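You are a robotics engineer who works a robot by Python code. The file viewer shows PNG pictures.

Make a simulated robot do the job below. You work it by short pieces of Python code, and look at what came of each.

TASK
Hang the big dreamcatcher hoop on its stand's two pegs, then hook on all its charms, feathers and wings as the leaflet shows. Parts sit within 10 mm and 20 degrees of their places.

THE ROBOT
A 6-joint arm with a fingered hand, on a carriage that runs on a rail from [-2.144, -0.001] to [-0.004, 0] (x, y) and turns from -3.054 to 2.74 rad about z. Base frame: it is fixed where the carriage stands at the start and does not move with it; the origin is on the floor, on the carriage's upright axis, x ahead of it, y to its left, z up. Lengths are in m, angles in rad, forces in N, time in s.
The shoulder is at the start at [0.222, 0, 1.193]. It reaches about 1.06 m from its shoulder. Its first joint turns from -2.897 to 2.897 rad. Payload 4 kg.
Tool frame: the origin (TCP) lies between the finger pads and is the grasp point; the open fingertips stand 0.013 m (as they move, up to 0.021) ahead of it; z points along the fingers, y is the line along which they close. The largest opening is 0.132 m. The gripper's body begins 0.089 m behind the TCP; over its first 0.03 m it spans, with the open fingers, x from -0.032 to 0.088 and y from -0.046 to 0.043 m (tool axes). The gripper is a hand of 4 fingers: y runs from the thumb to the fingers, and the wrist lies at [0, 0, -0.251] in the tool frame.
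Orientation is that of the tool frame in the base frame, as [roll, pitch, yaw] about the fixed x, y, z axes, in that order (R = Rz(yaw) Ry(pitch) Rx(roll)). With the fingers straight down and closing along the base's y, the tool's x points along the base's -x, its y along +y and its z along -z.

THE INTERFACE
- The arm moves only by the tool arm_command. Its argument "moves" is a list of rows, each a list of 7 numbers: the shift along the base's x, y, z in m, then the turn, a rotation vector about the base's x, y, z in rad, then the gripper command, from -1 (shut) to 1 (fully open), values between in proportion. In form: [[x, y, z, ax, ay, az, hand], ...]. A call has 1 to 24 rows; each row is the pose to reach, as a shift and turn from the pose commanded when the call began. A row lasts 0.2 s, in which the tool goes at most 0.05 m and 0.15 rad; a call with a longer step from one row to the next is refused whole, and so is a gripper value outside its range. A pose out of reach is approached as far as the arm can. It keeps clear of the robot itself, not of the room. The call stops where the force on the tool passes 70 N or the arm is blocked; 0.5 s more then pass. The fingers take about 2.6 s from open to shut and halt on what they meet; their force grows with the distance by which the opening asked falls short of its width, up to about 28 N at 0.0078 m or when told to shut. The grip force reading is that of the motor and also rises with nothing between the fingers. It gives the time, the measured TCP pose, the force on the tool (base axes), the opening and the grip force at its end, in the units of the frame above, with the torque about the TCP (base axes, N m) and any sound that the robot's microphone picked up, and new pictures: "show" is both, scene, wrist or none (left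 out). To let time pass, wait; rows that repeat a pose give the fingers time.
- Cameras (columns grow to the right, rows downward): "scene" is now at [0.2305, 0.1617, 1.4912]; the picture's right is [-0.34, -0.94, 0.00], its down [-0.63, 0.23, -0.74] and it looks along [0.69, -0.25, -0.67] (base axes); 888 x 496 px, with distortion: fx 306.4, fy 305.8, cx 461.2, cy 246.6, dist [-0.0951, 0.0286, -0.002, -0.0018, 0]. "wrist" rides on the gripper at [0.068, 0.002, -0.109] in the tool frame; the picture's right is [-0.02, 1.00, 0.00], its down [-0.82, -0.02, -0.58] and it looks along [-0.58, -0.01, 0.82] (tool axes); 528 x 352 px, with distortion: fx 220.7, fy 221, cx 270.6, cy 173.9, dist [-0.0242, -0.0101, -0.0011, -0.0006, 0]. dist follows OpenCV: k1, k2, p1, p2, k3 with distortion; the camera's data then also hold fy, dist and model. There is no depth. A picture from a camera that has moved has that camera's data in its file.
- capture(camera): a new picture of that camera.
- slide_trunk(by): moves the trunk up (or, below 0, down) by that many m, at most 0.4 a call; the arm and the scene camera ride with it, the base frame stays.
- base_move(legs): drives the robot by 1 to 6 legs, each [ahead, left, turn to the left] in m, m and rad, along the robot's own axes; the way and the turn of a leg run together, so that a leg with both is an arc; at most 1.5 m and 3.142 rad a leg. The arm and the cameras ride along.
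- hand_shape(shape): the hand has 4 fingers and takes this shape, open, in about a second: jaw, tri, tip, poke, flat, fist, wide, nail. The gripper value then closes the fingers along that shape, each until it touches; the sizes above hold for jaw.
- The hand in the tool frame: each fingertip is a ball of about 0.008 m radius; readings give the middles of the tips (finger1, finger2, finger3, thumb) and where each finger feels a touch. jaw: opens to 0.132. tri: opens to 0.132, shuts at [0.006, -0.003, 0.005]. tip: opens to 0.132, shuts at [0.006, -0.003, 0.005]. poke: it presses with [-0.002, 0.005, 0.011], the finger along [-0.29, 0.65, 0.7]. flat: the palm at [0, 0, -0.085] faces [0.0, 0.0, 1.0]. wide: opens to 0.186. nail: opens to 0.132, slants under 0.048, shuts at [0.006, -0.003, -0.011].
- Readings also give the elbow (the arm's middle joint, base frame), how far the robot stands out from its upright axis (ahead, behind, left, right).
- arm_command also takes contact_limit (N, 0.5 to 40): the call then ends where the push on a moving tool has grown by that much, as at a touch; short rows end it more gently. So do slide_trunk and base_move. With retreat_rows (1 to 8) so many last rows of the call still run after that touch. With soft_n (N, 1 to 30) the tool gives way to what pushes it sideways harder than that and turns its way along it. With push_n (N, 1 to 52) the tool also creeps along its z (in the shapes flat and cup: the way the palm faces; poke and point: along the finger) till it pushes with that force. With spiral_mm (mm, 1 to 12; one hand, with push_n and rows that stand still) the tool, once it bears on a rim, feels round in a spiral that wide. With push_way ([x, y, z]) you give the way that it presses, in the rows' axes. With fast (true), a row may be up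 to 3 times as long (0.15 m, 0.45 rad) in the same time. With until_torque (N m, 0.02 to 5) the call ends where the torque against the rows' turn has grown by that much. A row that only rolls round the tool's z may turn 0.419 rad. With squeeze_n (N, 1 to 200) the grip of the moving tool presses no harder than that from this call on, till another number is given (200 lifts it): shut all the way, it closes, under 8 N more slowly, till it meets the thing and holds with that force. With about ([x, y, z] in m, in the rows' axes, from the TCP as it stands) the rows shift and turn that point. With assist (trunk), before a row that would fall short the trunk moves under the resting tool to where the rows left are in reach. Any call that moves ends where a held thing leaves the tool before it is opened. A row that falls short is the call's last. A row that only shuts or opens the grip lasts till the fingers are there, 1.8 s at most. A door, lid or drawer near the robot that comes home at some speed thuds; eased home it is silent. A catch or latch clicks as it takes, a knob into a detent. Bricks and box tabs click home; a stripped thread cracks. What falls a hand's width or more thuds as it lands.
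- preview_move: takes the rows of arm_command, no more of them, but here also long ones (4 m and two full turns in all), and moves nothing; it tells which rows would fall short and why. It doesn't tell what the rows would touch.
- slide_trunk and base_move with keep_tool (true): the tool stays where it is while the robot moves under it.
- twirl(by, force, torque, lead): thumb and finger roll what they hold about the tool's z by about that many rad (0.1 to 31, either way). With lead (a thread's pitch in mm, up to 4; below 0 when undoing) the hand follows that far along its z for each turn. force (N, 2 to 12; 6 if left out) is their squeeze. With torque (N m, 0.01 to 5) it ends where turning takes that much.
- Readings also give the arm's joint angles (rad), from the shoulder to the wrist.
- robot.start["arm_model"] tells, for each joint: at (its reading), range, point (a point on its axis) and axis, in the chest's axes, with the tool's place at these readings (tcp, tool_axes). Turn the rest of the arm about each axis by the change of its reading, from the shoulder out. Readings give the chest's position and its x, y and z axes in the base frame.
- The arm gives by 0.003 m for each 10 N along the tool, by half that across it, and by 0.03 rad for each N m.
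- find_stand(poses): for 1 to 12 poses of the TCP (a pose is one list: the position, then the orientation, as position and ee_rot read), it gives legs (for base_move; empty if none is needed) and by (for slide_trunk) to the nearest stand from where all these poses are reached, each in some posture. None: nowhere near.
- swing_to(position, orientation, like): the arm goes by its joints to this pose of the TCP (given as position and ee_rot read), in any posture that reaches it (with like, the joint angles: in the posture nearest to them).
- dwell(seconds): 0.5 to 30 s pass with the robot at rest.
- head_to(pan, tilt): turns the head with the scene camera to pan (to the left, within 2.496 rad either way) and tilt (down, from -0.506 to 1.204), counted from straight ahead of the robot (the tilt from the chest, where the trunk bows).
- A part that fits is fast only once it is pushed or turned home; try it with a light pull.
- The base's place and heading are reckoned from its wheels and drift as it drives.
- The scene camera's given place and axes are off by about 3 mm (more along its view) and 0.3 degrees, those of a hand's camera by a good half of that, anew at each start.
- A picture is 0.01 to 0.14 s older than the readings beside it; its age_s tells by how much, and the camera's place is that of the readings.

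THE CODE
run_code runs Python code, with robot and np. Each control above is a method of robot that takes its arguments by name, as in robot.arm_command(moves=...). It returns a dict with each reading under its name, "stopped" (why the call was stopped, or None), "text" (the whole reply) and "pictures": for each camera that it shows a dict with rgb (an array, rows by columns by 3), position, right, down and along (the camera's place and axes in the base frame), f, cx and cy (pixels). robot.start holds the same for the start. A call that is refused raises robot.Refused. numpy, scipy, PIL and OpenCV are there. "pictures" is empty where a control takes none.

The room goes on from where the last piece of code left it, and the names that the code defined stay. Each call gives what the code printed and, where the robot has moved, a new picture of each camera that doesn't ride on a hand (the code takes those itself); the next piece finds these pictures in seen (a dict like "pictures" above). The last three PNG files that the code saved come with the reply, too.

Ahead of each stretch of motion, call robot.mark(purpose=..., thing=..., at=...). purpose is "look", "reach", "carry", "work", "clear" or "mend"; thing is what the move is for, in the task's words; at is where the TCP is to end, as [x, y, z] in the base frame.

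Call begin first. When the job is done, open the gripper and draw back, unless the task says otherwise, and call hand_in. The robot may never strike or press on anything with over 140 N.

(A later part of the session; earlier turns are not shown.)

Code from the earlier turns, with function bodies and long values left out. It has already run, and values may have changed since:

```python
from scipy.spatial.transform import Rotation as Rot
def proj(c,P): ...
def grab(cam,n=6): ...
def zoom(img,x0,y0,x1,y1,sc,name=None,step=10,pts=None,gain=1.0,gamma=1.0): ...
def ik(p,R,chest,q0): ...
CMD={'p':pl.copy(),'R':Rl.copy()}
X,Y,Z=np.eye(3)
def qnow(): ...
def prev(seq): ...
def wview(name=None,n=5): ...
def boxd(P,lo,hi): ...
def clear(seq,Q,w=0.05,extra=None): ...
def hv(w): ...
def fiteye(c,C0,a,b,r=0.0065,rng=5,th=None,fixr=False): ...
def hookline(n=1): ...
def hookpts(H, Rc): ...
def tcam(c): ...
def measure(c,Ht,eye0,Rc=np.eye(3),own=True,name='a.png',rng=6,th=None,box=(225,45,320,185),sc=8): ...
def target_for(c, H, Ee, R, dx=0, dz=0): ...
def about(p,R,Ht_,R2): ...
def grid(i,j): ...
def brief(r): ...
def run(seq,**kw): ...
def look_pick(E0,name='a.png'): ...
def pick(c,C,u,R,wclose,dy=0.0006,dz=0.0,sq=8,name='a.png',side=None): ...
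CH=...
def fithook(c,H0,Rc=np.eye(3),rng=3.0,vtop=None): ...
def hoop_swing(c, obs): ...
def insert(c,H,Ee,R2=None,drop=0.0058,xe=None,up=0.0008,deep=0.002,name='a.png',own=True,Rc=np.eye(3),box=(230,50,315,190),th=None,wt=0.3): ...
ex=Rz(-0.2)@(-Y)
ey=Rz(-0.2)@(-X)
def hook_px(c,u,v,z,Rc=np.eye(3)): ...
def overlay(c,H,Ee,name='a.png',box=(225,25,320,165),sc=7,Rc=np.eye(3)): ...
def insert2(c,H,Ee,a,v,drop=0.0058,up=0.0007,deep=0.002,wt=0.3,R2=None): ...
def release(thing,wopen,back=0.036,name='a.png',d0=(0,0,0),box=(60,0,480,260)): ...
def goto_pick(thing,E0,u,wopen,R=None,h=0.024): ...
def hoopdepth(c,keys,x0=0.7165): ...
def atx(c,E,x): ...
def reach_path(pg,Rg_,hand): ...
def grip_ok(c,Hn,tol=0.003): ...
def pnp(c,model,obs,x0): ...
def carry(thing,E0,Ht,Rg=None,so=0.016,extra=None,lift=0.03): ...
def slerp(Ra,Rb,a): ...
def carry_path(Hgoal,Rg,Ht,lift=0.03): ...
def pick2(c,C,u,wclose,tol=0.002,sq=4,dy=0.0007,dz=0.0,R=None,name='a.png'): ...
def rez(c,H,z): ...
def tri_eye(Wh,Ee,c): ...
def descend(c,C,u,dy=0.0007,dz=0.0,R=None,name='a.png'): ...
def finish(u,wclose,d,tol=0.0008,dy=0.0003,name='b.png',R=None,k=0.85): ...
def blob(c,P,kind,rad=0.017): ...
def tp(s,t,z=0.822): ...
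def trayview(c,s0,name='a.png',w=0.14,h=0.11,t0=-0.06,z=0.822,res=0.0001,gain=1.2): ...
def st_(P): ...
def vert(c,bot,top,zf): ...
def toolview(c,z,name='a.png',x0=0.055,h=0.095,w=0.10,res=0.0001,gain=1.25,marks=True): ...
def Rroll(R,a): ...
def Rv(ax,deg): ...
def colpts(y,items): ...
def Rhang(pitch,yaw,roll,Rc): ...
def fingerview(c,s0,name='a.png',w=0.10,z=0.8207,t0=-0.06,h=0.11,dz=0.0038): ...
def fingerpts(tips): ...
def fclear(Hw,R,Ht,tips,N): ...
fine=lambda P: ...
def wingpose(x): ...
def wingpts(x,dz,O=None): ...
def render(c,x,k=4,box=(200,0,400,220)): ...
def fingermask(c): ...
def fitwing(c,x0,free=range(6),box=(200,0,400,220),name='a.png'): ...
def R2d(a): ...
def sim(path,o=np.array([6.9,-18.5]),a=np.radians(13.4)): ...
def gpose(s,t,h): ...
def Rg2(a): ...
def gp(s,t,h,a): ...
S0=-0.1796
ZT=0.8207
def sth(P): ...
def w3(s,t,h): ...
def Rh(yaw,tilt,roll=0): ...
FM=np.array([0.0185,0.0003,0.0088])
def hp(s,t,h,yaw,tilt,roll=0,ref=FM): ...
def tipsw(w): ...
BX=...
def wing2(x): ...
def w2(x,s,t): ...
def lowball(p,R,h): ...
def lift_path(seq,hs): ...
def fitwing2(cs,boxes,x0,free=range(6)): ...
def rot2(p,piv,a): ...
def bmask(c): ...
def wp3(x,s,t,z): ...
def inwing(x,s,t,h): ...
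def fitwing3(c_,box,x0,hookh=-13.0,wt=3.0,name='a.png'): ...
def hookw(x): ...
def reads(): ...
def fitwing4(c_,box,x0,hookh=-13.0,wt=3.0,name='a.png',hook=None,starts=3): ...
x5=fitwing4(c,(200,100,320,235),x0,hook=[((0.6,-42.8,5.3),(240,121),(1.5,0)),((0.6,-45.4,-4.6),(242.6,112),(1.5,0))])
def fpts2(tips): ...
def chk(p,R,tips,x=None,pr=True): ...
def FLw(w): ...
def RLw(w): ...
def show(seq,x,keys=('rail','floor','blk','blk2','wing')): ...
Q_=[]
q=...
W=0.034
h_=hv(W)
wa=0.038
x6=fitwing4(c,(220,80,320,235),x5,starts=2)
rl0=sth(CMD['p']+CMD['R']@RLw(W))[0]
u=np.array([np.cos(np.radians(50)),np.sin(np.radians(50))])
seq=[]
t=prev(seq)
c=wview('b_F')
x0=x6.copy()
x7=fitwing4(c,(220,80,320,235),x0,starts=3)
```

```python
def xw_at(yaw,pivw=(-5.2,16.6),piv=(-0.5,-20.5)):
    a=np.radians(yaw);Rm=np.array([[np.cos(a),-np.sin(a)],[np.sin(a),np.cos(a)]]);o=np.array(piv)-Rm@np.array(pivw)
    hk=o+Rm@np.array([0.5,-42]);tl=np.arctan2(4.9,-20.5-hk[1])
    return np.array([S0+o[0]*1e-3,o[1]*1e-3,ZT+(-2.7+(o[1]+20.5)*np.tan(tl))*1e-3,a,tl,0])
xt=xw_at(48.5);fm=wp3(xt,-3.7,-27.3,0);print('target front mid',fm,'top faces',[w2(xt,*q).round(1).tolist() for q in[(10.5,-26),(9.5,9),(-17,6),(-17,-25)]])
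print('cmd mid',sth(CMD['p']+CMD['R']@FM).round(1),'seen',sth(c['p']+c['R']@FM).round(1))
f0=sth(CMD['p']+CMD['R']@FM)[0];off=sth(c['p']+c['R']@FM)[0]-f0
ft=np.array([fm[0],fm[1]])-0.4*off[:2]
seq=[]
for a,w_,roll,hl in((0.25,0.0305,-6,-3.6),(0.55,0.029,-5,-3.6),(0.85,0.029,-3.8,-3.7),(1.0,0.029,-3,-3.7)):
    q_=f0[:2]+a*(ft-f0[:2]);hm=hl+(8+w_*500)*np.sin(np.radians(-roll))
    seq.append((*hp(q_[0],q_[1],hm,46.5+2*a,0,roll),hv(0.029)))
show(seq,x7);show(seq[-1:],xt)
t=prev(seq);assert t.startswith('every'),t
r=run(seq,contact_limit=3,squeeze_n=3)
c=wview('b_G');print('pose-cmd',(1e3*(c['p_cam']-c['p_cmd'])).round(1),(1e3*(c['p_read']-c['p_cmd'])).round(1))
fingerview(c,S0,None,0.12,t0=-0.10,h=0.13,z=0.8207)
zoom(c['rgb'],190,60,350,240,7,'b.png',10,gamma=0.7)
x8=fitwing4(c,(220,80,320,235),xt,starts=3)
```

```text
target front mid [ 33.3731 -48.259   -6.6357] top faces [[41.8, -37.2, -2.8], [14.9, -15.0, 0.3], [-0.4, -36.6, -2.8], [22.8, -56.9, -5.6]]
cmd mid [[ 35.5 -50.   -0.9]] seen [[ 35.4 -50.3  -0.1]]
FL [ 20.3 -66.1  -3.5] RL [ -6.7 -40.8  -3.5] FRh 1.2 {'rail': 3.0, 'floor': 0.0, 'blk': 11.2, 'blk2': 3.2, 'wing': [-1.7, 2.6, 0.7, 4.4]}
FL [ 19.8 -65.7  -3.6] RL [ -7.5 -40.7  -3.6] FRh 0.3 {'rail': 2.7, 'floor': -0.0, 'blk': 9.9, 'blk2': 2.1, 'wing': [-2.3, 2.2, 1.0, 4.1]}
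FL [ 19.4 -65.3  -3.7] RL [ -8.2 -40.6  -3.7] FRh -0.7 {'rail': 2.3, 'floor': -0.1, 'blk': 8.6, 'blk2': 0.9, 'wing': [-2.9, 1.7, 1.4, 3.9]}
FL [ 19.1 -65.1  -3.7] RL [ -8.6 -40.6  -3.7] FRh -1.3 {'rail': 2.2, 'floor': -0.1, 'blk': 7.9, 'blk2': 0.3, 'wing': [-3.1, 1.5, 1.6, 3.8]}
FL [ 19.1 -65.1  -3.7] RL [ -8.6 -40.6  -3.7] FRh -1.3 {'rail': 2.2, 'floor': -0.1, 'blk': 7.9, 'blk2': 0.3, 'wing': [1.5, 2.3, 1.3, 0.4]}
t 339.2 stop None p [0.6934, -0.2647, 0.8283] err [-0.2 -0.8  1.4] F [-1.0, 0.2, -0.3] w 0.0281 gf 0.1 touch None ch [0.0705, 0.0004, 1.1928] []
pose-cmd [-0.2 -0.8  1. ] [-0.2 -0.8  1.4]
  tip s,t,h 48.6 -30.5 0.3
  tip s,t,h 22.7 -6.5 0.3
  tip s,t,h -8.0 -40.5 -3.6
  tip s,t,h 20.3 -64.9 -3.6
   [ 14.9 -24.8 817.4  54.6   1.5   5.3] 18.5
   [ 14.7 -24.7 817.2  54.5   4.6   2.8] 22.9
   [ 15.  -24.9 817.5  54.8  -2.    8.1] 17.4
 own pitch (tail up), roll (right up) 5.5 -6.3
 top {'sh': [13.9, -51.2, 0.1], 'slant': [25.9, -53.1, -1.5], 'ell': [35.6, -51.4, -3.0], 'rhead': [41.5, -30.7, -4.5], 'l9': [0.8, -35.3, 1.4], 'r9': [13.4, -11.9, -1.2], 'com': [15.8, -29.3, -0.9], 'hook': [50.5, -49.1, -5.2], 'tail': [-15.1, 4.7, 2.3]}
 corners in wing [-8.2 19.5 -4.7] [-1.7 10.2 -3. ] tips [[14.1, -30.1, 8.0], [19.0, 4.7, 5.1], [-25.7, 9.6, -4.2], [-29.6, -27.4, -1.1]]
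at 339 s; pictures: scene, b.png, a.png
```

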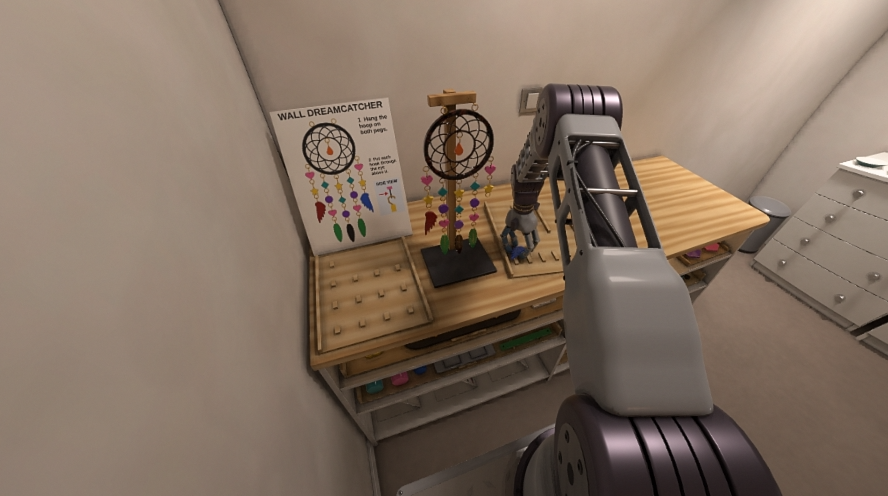

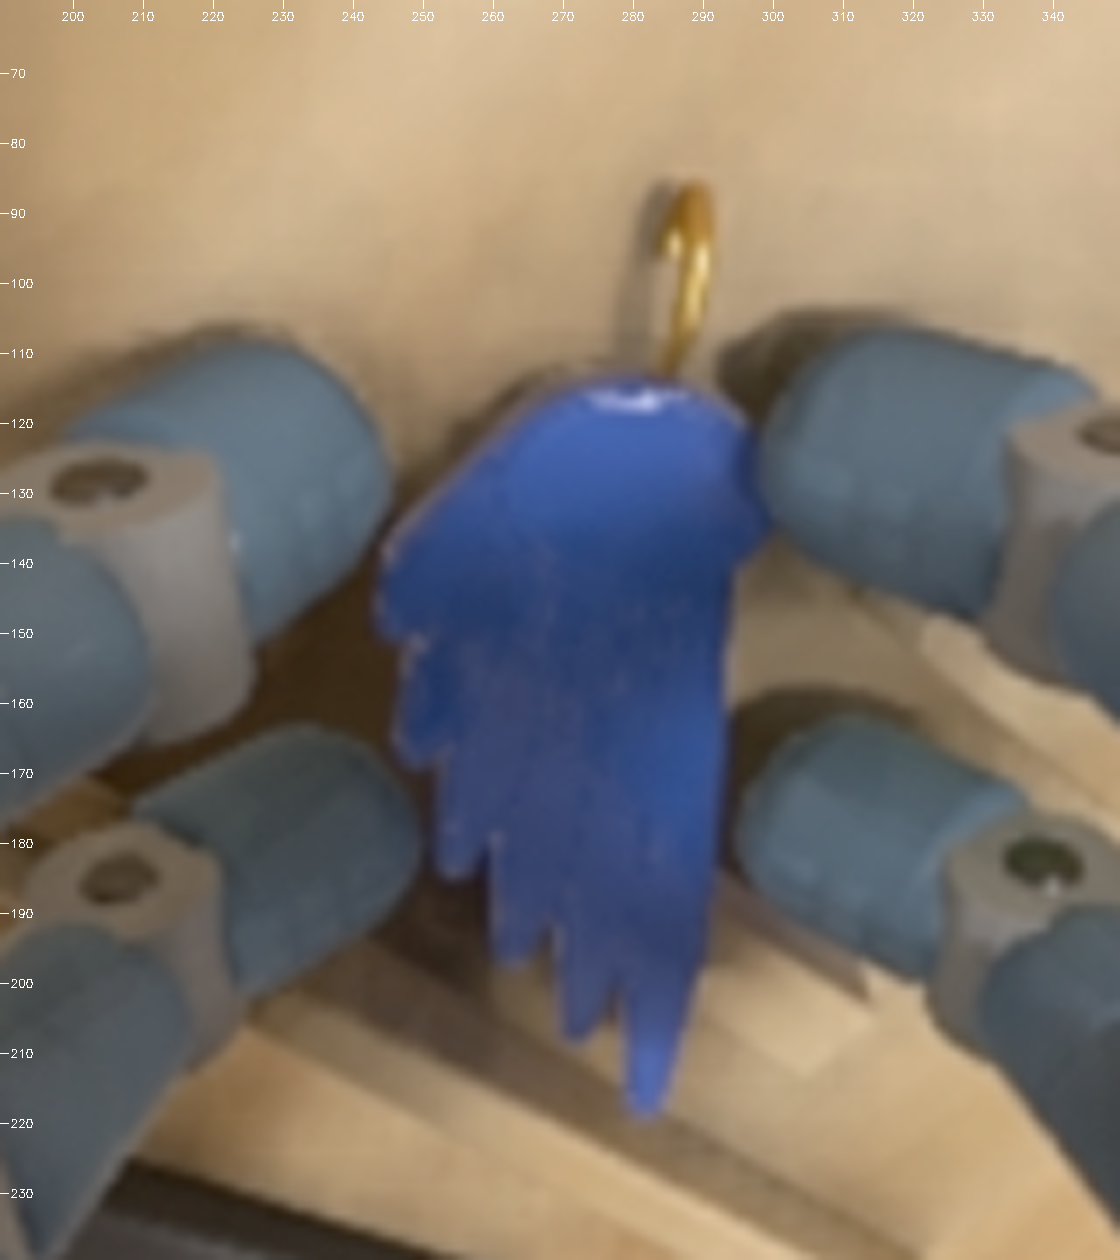

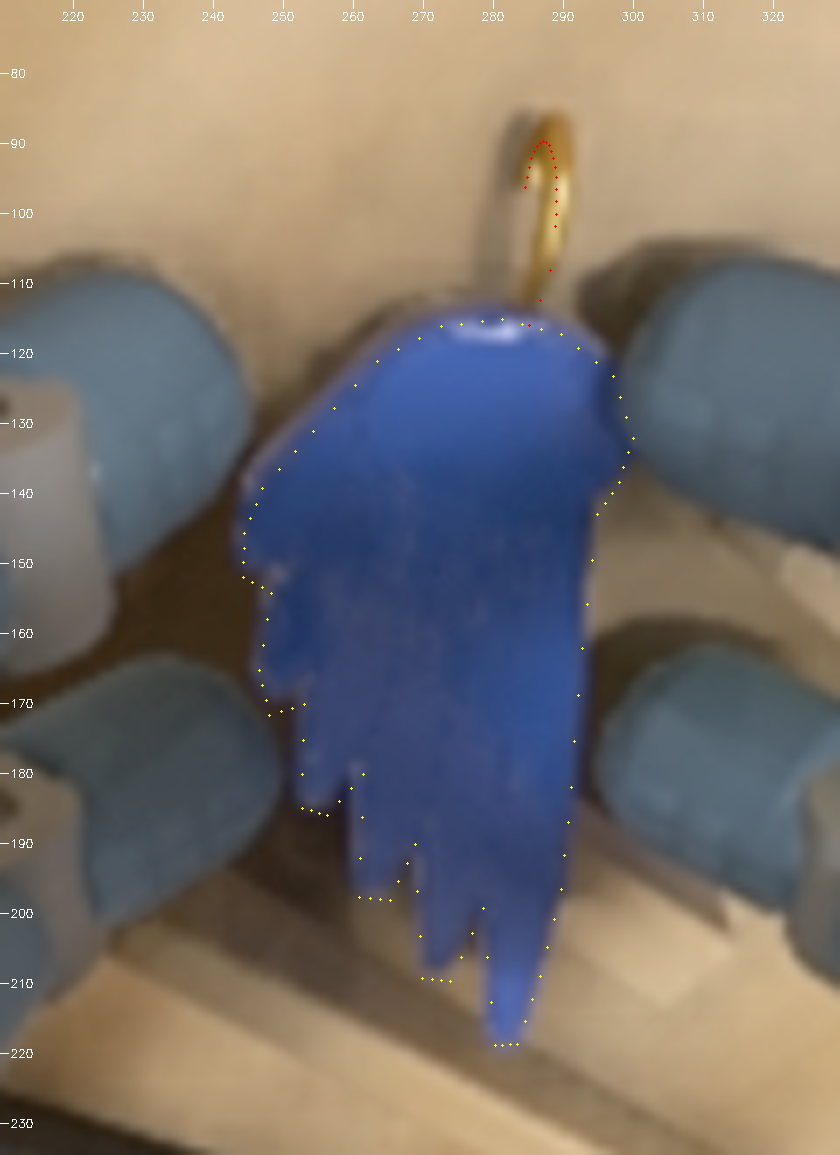

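```python
def FRw(w): return np.array([0.018,0.008+w/2+0.0006,0.0088])
W=0.033;h_=hv(W)
xf=xw_at(55,pivw=(-5.0,15.0))
print('cmd FR',sth(CMD['p']+CMD['R']@FRw(0.029)).round(1))
seq=[(*hp(51.0,-31.0,-0.8,48.5,-1.5,-3,FRw(0.032)),h_),(*hp(53.6,-32.4,-1.8,48.5,-3.5,-2,FRw(W)),h_),(*hp(54.3,-34.3,-3.4,48.5,-5,-0.5,FRw(W)),h_),(*hp(54.3,-34.5,-4.0,48.5,-5.5,0.5,FRw(W)),h_)]
show(seq,x8);show(seq[-1:],xf)
t=prev(seq);assert t.startswith('every'),t
r=run(seq,contact_limit=3)
c=wview('b_H');print('pose-cmd',(1e3*(c['p_cam']-c['p_cmd'])).round(1),(1e3*(c['p_read']-c['p_cmd'])).round(1))
fingerview(c,S0,None,0.12,t0=-0.10,h=0.13,z=0.8207)
zoom(c['rgb'],190,60,350,240,7,'b.png',10,gamma=0.7)
x9=fitwing4(c,(220,80,320,235),xf,starts=3)
```

```text
cmd FR [[ 48.2 -30.8  -1.3]]
FL [ 19.6 -67.9  -3.4] RL [ -8.1 -43.4  -2.4] FRh -0.8 {'rail': 3.4, 'floor': 0.2, 'blk': 11.4, 'blk2': 0.5, 'wing': [1.5, 3.4, 2.8, 6.1]}
FL [ 21.8 -69.7  -3.6] RL [ -5.8 -45.2  -1.3] FRh -1.8 {'rail': 6.1, 'floor': 0.1, 'blk': 13.7, 'blk2': 2.3, 'wing': [2.3, 3.5, 1.8, 7.9]}
FL [ 22.6 -71.6  -3.9] RL [ -5.1 -47.2  -0.7] FRh -3.4 {'rail': 7.3, 'floor': -0.2, 'blk': 14.2, 'blk2': 1.6, 'wing': [2.0, 2.4, 2.6, 9.9]}
FL [ 22.6 -71.9  -3.7] RL [ -5.  -47.5  -0.1] FRh -4.0 {'rail': 7.7, 'floor': -0.3, 'blk': 14.2, 'blk2': 1.4, 'wing': [1.9, 2.2, 2.8, 10.2]}
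FL [ 22.6 -71.9  -3.7] RL [ -5.  -47.5  -0.1] FRh -4.0 {'rail': 7.7, 'floor': -0.3, 'blk': 14.2, 'blk2': 1.4, 'wing': [2.2, 2.8, 2.8, 10.3]}
t 340.6 stop None p [0.6978, -0.2705, 0.8271] err [-0.   0.3 -0.3] F [1.0, 0.0, -0.3] w 0.0314 gf 0.1 touch None ch [0.0705, 0.0005, 1.1929] []
pose-cmd [-0.1 -0.8  0.7] [-0.   0.3 -0.3]
  tip s,t,h 54.9 -33.6 -4.4
  tip s,t,h 28.0 -9.7 -0.1
  tip s,t,h -4.8 -47.2 -1.1
  tip s,t,h 23.7 -71.8 -4.4
   [ 14.8 -26.1 817.5  54.8  15.5  -3.4] 16.9
   [ 14.8 -26.2 817.5  54.5  17.   -4.5] 14.9
   [ 14.8 -26.1 817.5  54.5  17.2  -4.7] 13.8
 own pitch (tail up), roll (right up) 6.0 16.8
 top {'sh': [13.6, -51.9, -9.0], 'slant': [25.7, -53.8, -8.6], 'ell': [35.4, -52.3, -7.3], 'rhead': [41.1, -32.5, -0.6], 'l9': [0.1, -36.6, -5.3], 'r9': [12.5, -14.4, 2.6], 'com': [15.2, -31.1, -2.4], 'hook': [50.4, -50.2, -5.4], 'tail': [-16.4, 1.6, 5.2]}
 corners in wing [-7.9 20.2 -1.8] [-1.5 10.7 -2.7] tips [[16.2, -37.4, -2.2], [21.0, -1.5, -3.0], [-26.7, 4.6, 9.8], [-30.9, -32.9, 11.6]]
at 341 s; pictures: scene, b.png, a.png
```

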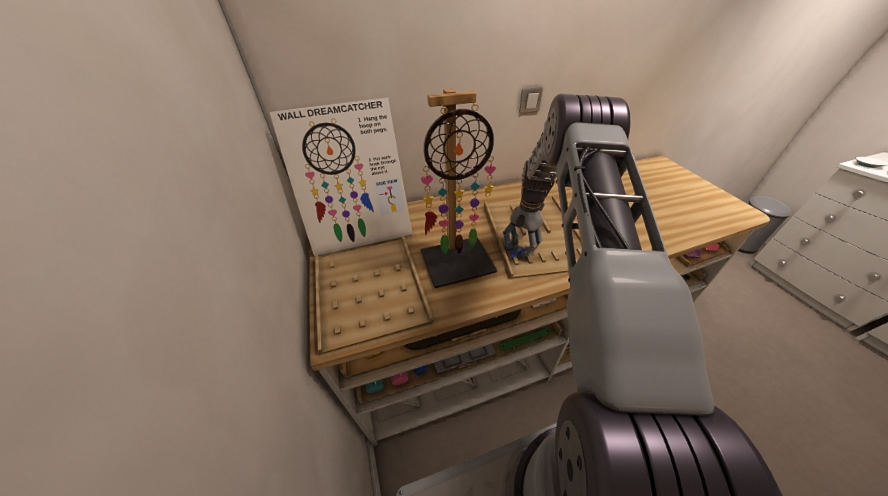

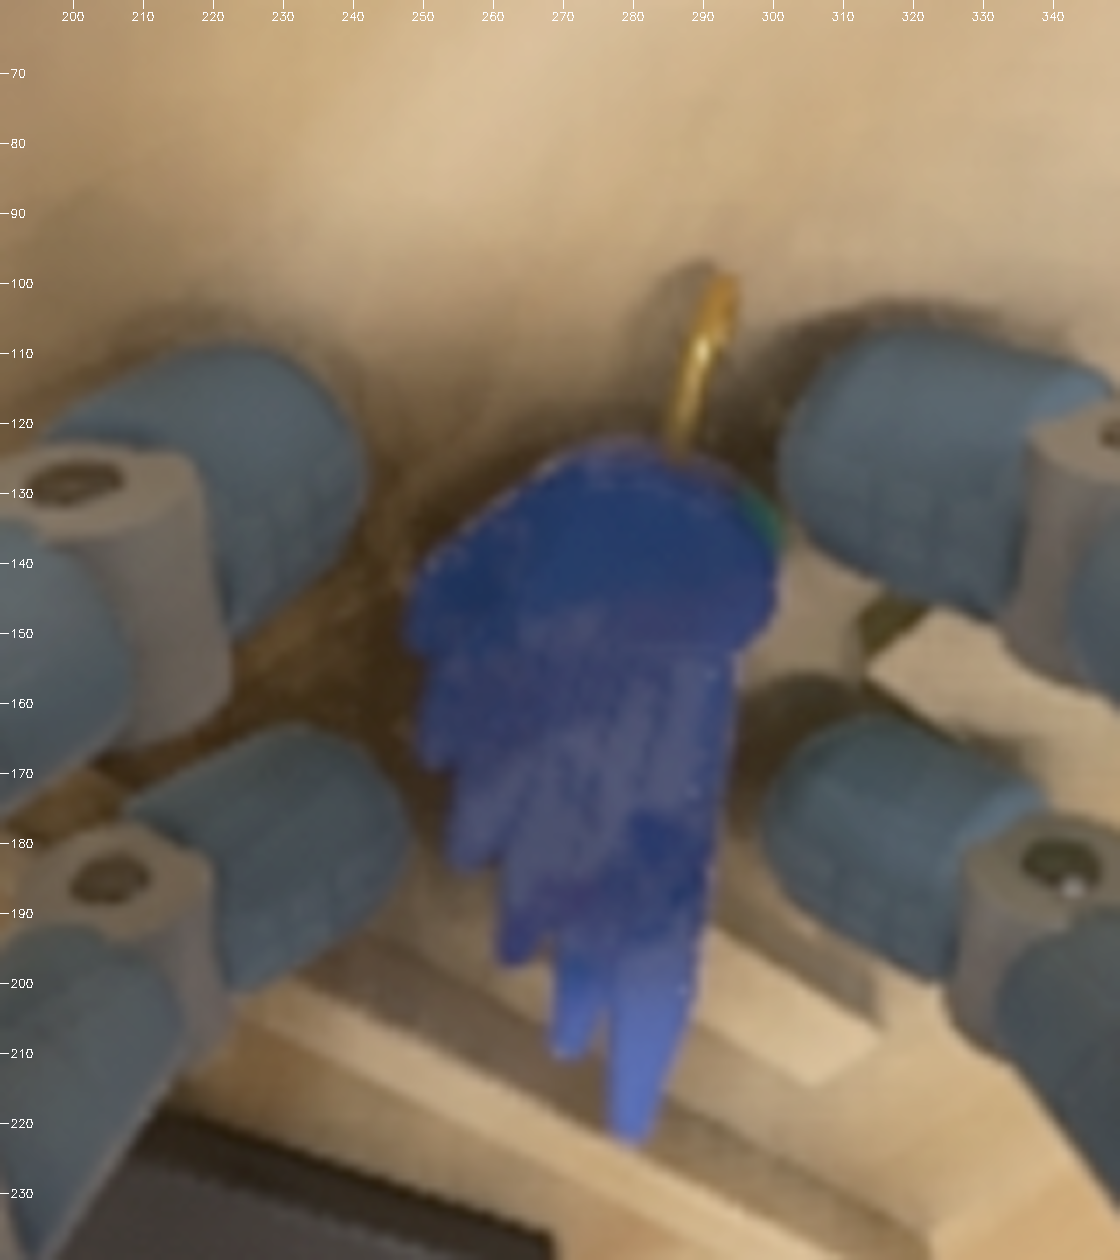

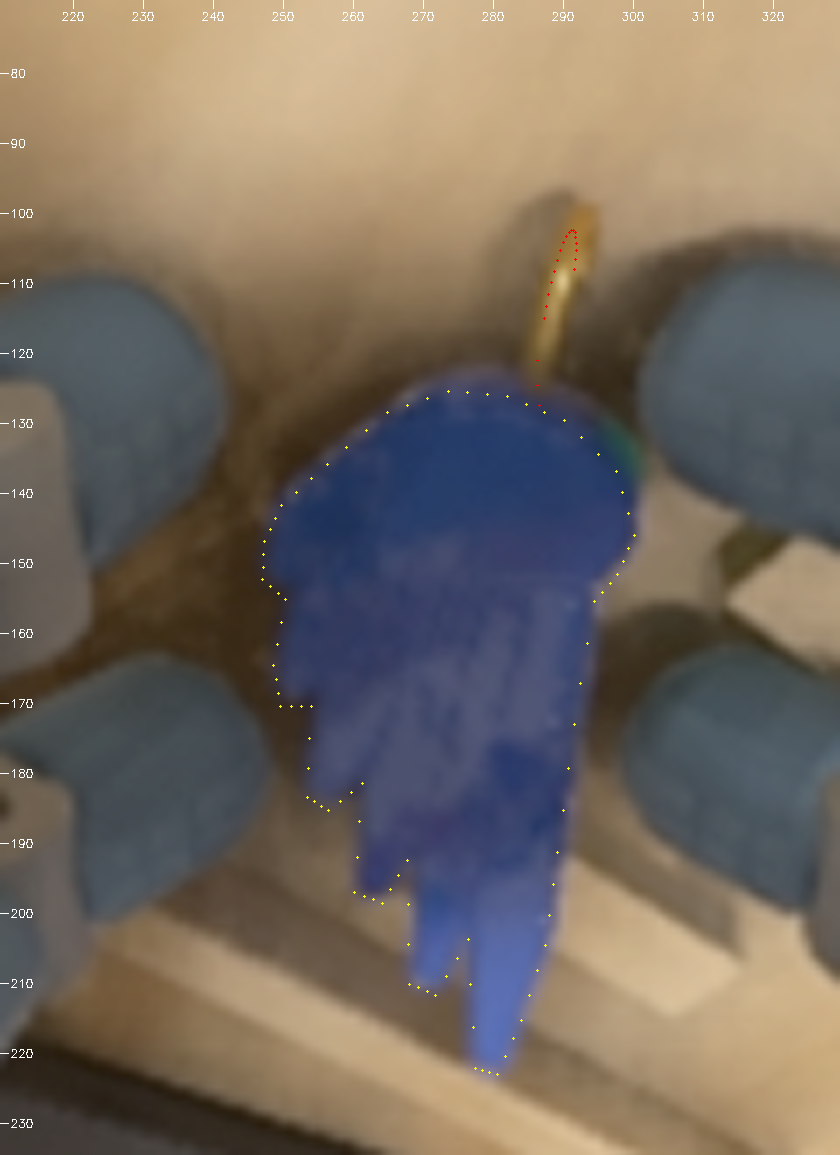

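```python
def hand_from(FRp,RLp,w,hFR,hRL,roll,span=None):
    """pose whose FR tip is at FRp and whose RL tip lies toward RLp"""
    sp=(0.016+w)*1e3 if span is None else span
    d=np.array(FRp)-np.array(RLp);ang=np.degrees(np.arctan2(d[1],d[0]));yaw=ang+np.degrees(np.arctan2(36,sp))
    tilt=-np.degrees(np.arcsin(((hRL-hFR)-sp*np.sin(np.radians(roll)))/36))
    return (*hp(FRp[0],FRp[1],hFR,yaw,tilt,roll,FRw(w)),hv(w)),yaw,tilt
seq=[]
for FRp,RLp,hF,hR in(((53.2,-35.0),(-6.0,-45.8),-3.8,-1.5),((52.3,-37.2),(-7.3,-44.3),-3.7,-2.6),((51.6,-39.6),(-8.4,-42.8),-3.7,-3.2),((51.4,-40.4),(-8.8,-42.2),-3.7,-3.3)):
    s_,yaw,tilt=hand_from(FRp,RLp,W,hF,hR,0);print(round(yaw,1),round(tilt,1));seq.append(s_)
def turn_x(x,piv,a,dsh=(0,0)):
    R_,p_=wingpose(x);A=np.array([ex,ey,Z]).T;Rl=A.T@R_;Rn=Rot.from_euler('z',np.radians(a)).as_matrix()@Rl
    o=rot2(sth(p_)[0],np.array(piv),a)+dsh
    return np.r_[S0+o[0]*1e-3,o[1]*1e-3,x[2],Rot.from_matrix(Rn).as_euler('zxy')]
xp=turn_x(x9,(-6.2,-20.5),-6.5)
show(seq,x9);show(seq[-1:],xp)
t=prev(seq);assert t.startswith('every'),t
r=run(seq,contact_limit=3)
c=wview('b_I');print('pose-cmd',(1e3*(c['p_cam']-c['p_cmd'])).round(1),(1e3*(c['p_read']-c['p_cmd'])).round(1))
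fingerview(c,S0,None,0.12,t0=-0.10,h=0.13,z=0.8207)
zoom(c['rgb'],190,60,350,240,7,'b.png',10,gamma=0.7)
x10=fitwing4(c,(220,80,320,235),xp,starts=3)
```

```text
46.6 -3.7
43.1 -1.8
39.4 -0.8
38.0 -0.6
FL [ 20.3 -71.3  -3.9] RL [ -6.6 -46.   -1.5] FRh -3.8 {'rail': 5.5, 'floor': -0.2, 'blk': 13.7, 'blk2': 1.4, 'wing': [1.0, 3.2, 3.3, 9.7]}
FL [ 17.2 -71.4  -3.7] RL [ -8.1 -44.4  -2.6] FRh -3.7 {'rail': 3.4, 'floor': -0.0, 'blk': 14.3, 'blk2': 0.3, 'wing': [-0.1, 3.0, 3.5, 10.0]}
FL [ 14.3 -71.4  -3.7] RL [ -9.1 -42.8  -3.2] FRh -3.7 {'rail': 1.9, 'floor': -0.0, 'blk': 14.4, 'blk2': -1.0, 'wing': [-0.8, 3.0, 3.2, 10.7]}
FL [ 13.4 -71.4  -3.7] RL [ -9.4 -42.2  -3.3] FRh -3.7 {'rail': 1.5, 'floor': -0.0, 'blk': 13.8, 'blk2': -1.5, 'wing': [-0.9, 3.0, 2.8, 10.8]}
FL [ 13.4 -71.4  -3.7] RL [ -9.4 -42.2  -3.3] FRh -3.7 {'rail': 1.5, 'floor': -0.0, 'blk': 13.8, 'blk2': -1.5, 'wing': [1.5, 5.5, 1.6, 7.4]}
t 341.9 stop None p [0.6993, -0.2662, 0.8263] err [0.8 0.3 0.3] F [0.4, 1.1, 0.0] w 0.031 gf 0.1 touch None ch [0.0706, 0.0005, 1.1928] []
pose-cmd [ 1.2 -0.   0.6] [0.8 0.3 0.3]
  tip s,t,h 51.5 -40.5 -3.9
  tip s,t,h 29.3 -12.0 -2.6
  tip s,t,h -9.7 -43.0 -3.9
  tip s,t,h 14.0 -72.5 -4.2
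   [ 13.5 -27.5 817.6  54.8  18.7  -5.6] 15.8
   [ 13.5 -27.6 817.7  55.   18.1  -5. ] 15.8
   [ 13.4 -27.4 817.3  56.   13.8  -2.5] 18.2
 own pitch (tail up), roll (right up) 5.9 18.5
 top {'sh': [12.6, -53.1, -9.6], 'slant': [24.7, -55.0, -9.0], 'ell': [34.4, -53.4, -7.5], 'rhead': [39.8, -33.7, -0.3], 'l9': [-1.0, -38.0, -5.8], 'r9': [11.0, -15.9, 2.9], 'com': [13.9, -32.4, -2.4], 'hook': [49.4, -51.2, -5.3], 'tail': [-18.1, -0.2, 5.4]}
 corners in wing [-6.  20.  -2.2] [ 0.3 10.4 -3.3] tips [[10.5, -38.8, -0.1], [20.8, -4.6, -6.0], [-25.0, 10.7, 6.4], [-34.9, -25.1, 13.4]]
at 342 s; pictures: scene, b.png, a.png
```

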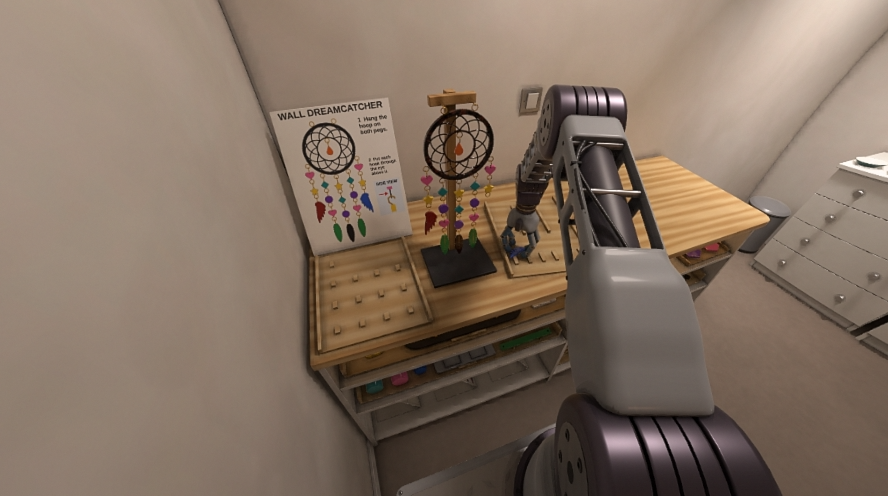

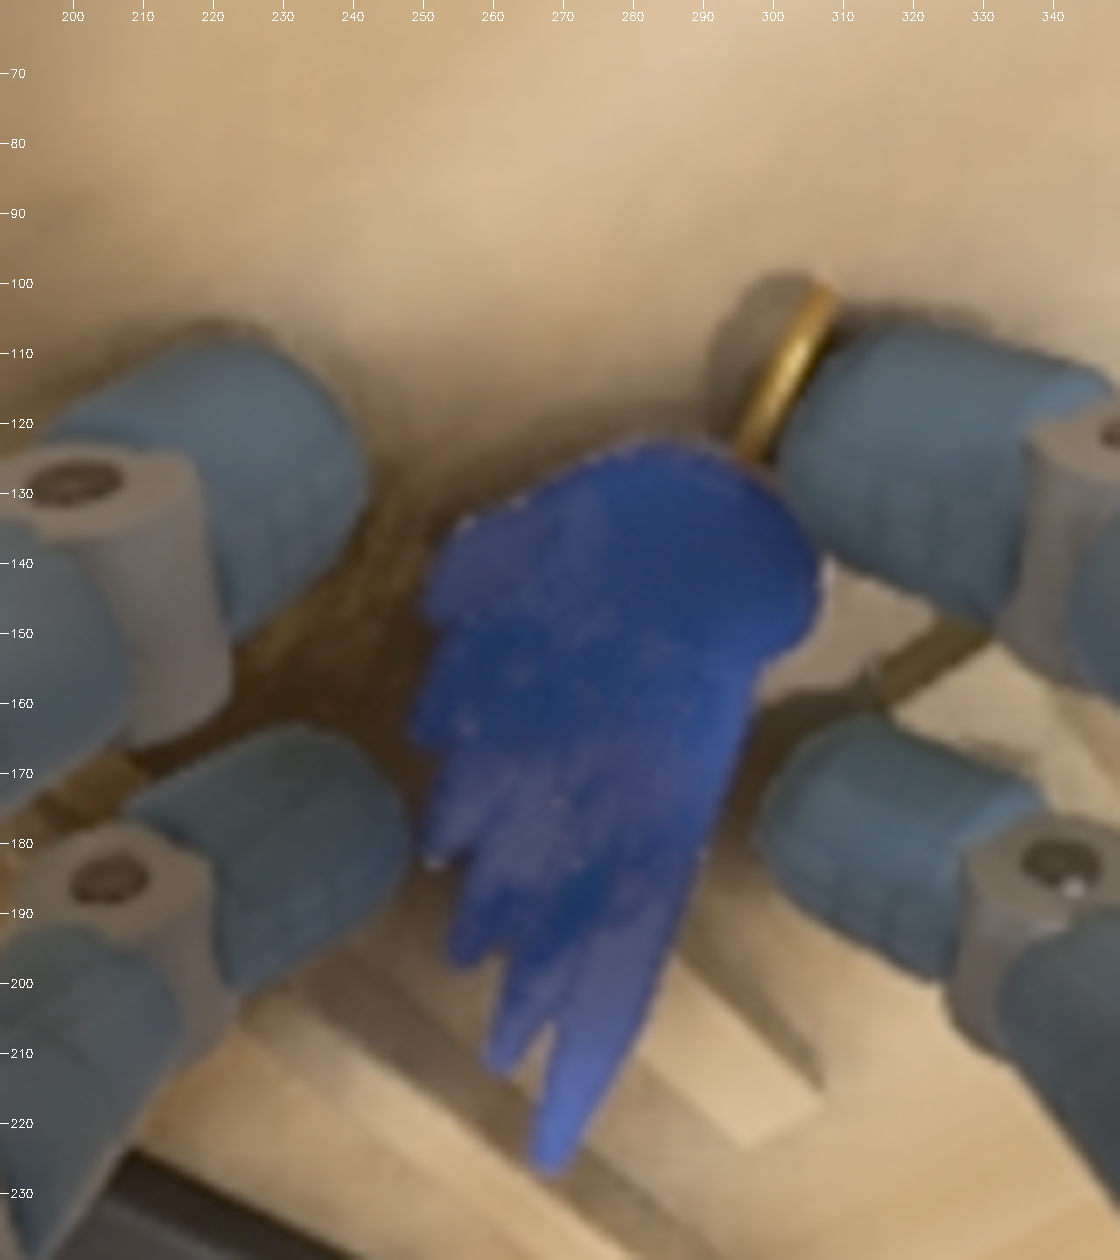

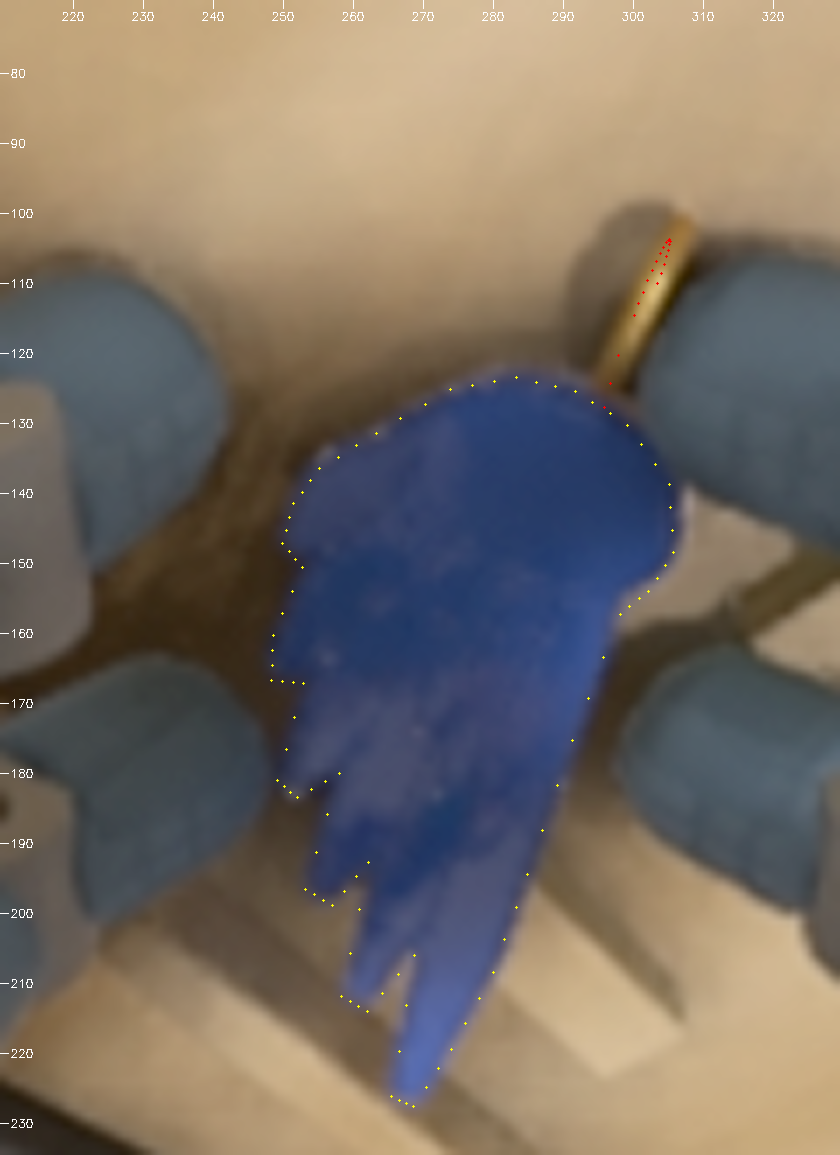

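```python
hk=(wp3(x10,0.6,-45.3,4.0)+wp3(x9,0.6,-45.3,4.0))/2;print('hook pinch point',hk)
W0=0.033;W=0.014
print('cmd mid',sth(CMD['p']+CMD['R']@FM).round(1))
seq=[(*hp(52.6,-39.6,-3.0,39.5,-6,0,FRw(W0)),hv(W0)),(*hp(54.5,-40.2,-2.2,43,-13,0,FRw(W0)),hv(W0)),(*hp(57,-40.5,-1.8,47.5,-19.5,0,FRw(0.027)),hv(0.027)),(*hp(58.3,-41,-2.0,52,-24.5,0,FRw(0.018)),hv(0.018)),(*hp(hk[0],hk[1],-2.8,54.5,-26.5,0),hv(W)),(*hp(hk[0],hk[1],-3.6,55,-27,0),hv(W))]
show(seq,x10,keys=('rail','floor','blk','blk2','wing'))
Q_=[];q=qnow()
for p,R,h in seq: q,e=ik(p,R,CH,q);Q_.append(q)
print(np.round(Q_[-1],2),(clear(seq,Q_,0.04)['dream']*1e3).round())
p,R=hp(74,-14.6,14,74,-27,0);print(ik(p,R,CH,Q_[-1]))
print(prev(seq))
```

```text
hook pinch point [ 51.6322 -52.4944  -3.8667]
cmd mid [[ 32.2 -56.1  -3.7]]
FL [ 15.4 -71.5  -3.1] RL [ -8.  -43.1   0.8] FRh -3.0 {'rail': 4.6, 'floor': 0.6, 'blk': 15.1, 'blk2': -0.1, 'wing': [1.4, 5.7, 2.4, 9.5]}
FL [ 19.3 -74.3  -2.4] RL [ -5.3 -48.    5.9] FRh -2.2 {'rail': 9.1, 'floor': 1.3, 'blk': 19.2, 'blk2': 3.2, 'wing': [3.3, 5.8, 6.9, 11.9]}
FL [ 28.6 -72.8  -2.1] RL [  2.9 -49.3  10.2] FRh -1.8 {'rail': 18.4, 'floor': 1.6, 'blk': 22.2, 'blk2': 6.5, 'wing': [5.7, 6.4, 9.2, 10.9]}
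FL [ 38.1 -68.4  -2.4] RL [ 11.6 -47.6  12.9] FRh -2.0 {'rail': 27.5, 'floor': 1.3, 'blk': 23.9, 'blk2': 9.0, 'wing': [6.4, 6.7, 11.6, 7.4]}
FL [ 43.5 -64.7  -3. ] RL [ 16.5 -45.5  13.5] FRh -2.6 {'rail': 32.4, 'floor': 0.7, 'blk': 24.2, 'blk2': 9.2, 'wing': [8.0, 7.6, 12.8, 5.7]}
FL [ 43.6 -64.8  -3.8] RL [ 16.6 -45.9  13. ] FRh -3.4 {'rail': 32.3, 'floor': -0.1, 'blk': 24.3, 'blk2': 8.7, 'wing': [7.7, 7.0, 12.2, 5.6]}
[0.53 1.48 0.   0.56 0.27 1.49 2.13] [43. 59. 71. 78. 82. 83.]
(array([0.6058, 1.2552, 0.    , 1.0154, 0.3855, 1.2087, 2.2568]), np.float64(8.073302746917423e-10))
every row is in reach
fingertips at the last pose, as now bent (base frame): [[0.681, -0.31, 0.821], [0.668, -0.281, 0.837], [0.712, -0.261, 0.837], [0.726, -0.291, 0.82]]
at 342 s; pictures: scene
```

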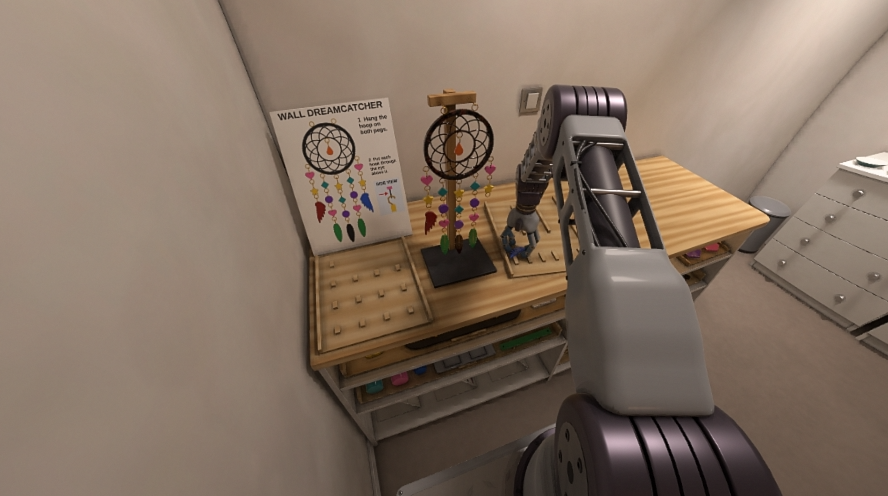

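```python
robot.mark(purpose='mend',thing='blue wing',at=seq[-1][0].tolist())
r=run(seq,contact_limit=3)
c=wview('b_J');print('pose-cmd',(1e3*(c['p_cam']-c['p_cmd'])).round(1),(1e3*(c['p_read']-c['p_cmd'])).round(1))
fingerview(c,S0,None,0.12,t0=-0.10,h=0.13,z=0.8207)
T=tcam(c);pts=[(*proj(T,np.array(P))[0],(0,255,0)) for P in([0.0185,0.0006,0.0088],)]+[(*q,(255,0,0)) for q in proj(c,np.array([w3(*q) for q in hookw(x10)]))]
zoom(c['rgb'],220,85,320,215,9,'b.png',10,pts=pts,gamma=0.7)
```

```text
t 343.7 stop None p [0.698, -0.2874, 0.8349] err [-0.2  0.   1.6] F [-0.5, -0.9, 0.1] w 0.0161 gf 0.1 touch None ch [0.0705, 0.0005, 1.1929] []
pose-cmd [-0.2 -1.4  0.7] [-0.2  0.   1.6]
  tip s,t,h 60.9 -40.8 -1.4
  tip s,t,h 34.0 -22.0 15.4
  tip s,t,h 19.5 -43.9 15.1
  tip s,t,h 46.2 -63.0 -1.4
at 344 s; pictures: scene, b.png
```

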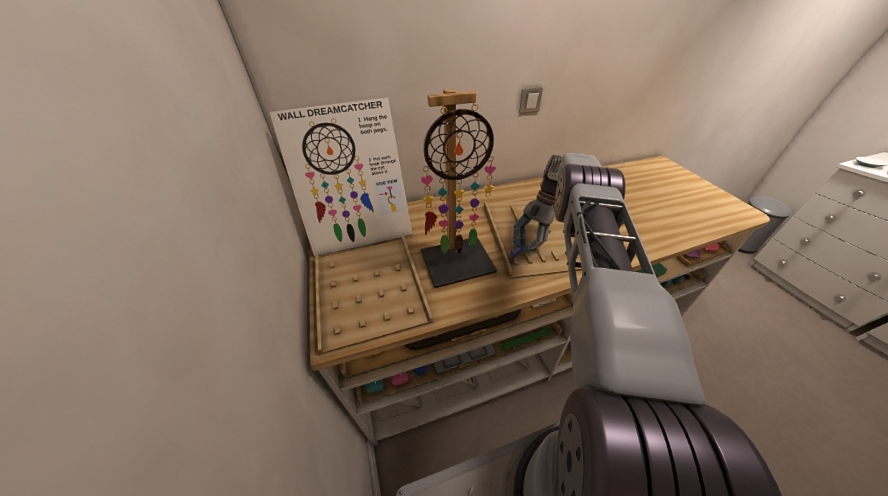

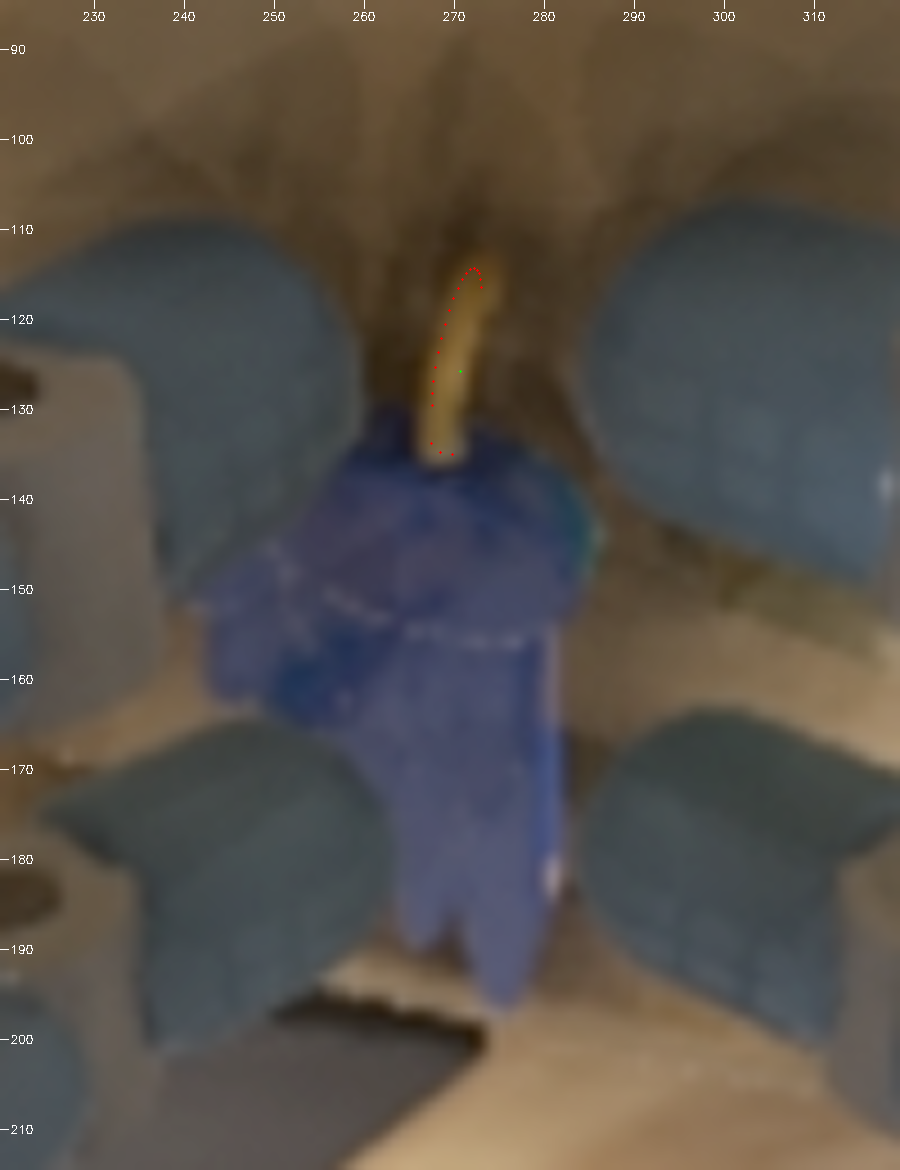

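```python
m0=sth(CMD['p']+CMD['R']@FM)[0];ua=np.array([np.cos(np.radians(55)),np.sin(np.radians(55))]);ub=np.array([-ua[1],ua[0]])
q_=m0[:2]-1.0*ua+1.2*ub
seq=[(*hp(q_[0],q_[1],hh,55,-27,0),hv(W)) for hh in(-4.6,-5.3,-5.9)]
r=run(seq,contact_limit=1.5)
c=wview('b_K');print('pose-cmd',(1e3*(c['p_cam']-c['p_cmd'])).round(1),(1e3*(c['p_read']-c['p_cmd'])).round(1))
fingerview(c,S0,None,0.12,t0=-0.10,h=0.13,z=0.8207)
print('pinch point in wing',inwing(x10,*sth(c['p']+c['R']@FM)[0]))
T=tcam(c);pts=[(*proj(T,np.array(P))[0],(0,255,0)) for P in([0.0185,0.0006,0.0088],)]+[(*q,(255,0,0)) for q in proj(c,np.array([w3(*q) for q in hookw(x10)]))]
zoom(c['rgb'],220,85,320,215,9,'b.png',10,pts=pts,gamma=0.7)
```

```text
STOPPED stopped in row 3: the force on the tool changed by as much as was asked; the commanded pose now lies on the row's line, as far along as the tool got
t 344.9 stop stopped in row 3: the force on the tool changed by as much as was asked; the commanded pose now lies on the row's line, as far along as the tool got p [0.6984, -0.2864, 0.8332] err [0. 0. 0.] F [0.1, -0.5, 0.9] w 0.0142 gf 0.0 touch None ch [0.0705, 0.0005, 1.1928] []
pose-cmd [ 0.5  0.  -1.4] [0. 0. 0.]
  tip s,t,h 59.0 -40.3 -3.9
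  tip s,t,h 32.8 -21.1 11.2
  tip s,t,h 16.2 -46.5 12.9
  tip s,t,h 42.5 -65.4 -5.0
pinch point in wing [  0.2 -44.7   3.5]
at 345 s; pictures: scene, b.png
```

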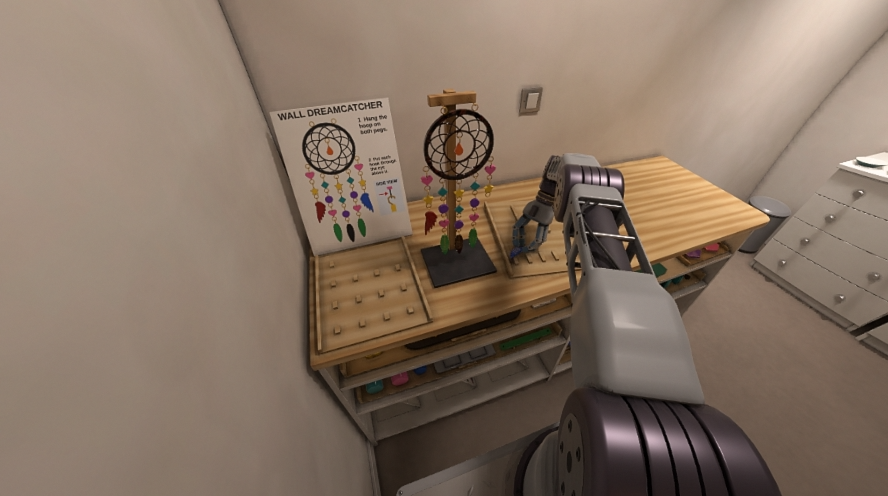

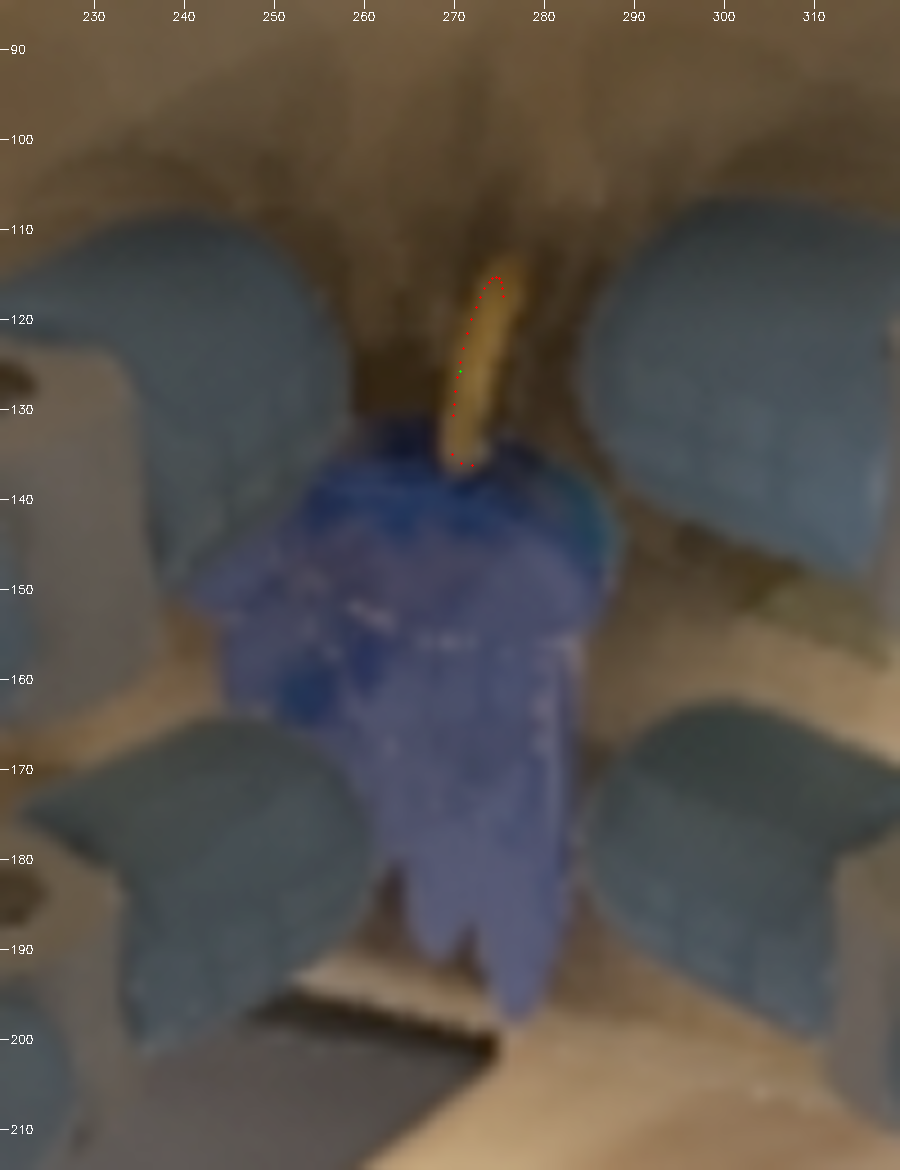

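```python
p,R=CMD['p'].copy(),CMD['R'].copy()
r=run([(p,R,-1.0)],squeeze_n=3)
print(r['fingertips'])
c=wview('b_L');print('pose-cmd',(1e3*(c['p_cam']-c['p_cmd'])).round(1),(1e3*(c['p_read']-c['p_cmd'])).round(1))
fingerview(c,S0,None,0.12,t0=-0.10,h=0.13,z=0.8207)
zoom(c['rgb'],220,85,320,215,9,'b.png',10,gamma=0.7)
s=grab('scene',6);zoom(s['rgb'],490,215,555,280,14,'a.png',10,gamma=0.7)
```

```text
t 346.0 stop None p [0.6984, -0.2865, 0.8333] err [ 0.  -0.1  0.1] F [0.0, 0.0, 1.1] w 0.0 gf 2.5 touch [[0.0185, 0.001, 0.0049], None, None, [0.0181, -0.0008, 0.0044]] ch [0.0705, 0.0005, 1.1928] []
[[0.0183, 0.0067, 0.006], [-0.0187, 0.0066, 0.0047], [-0.0178, -0.007, 0.0044], [0.0186, -0.0068, 0.0044]]
pose-cmd [ 0.5  0.  -1.3] [ 0.  -0.1  0.1]
  tip s,t,h 54.1 -46.8 -5.1
  tip s,t,h 27.5 -28.1 12.7
  tip s,t,h 20.5 -39.8 12.6
  tip s,t,h 47.1 -58.4 -3.8
at 346 s; pictures: scene, b.png, a.png
```

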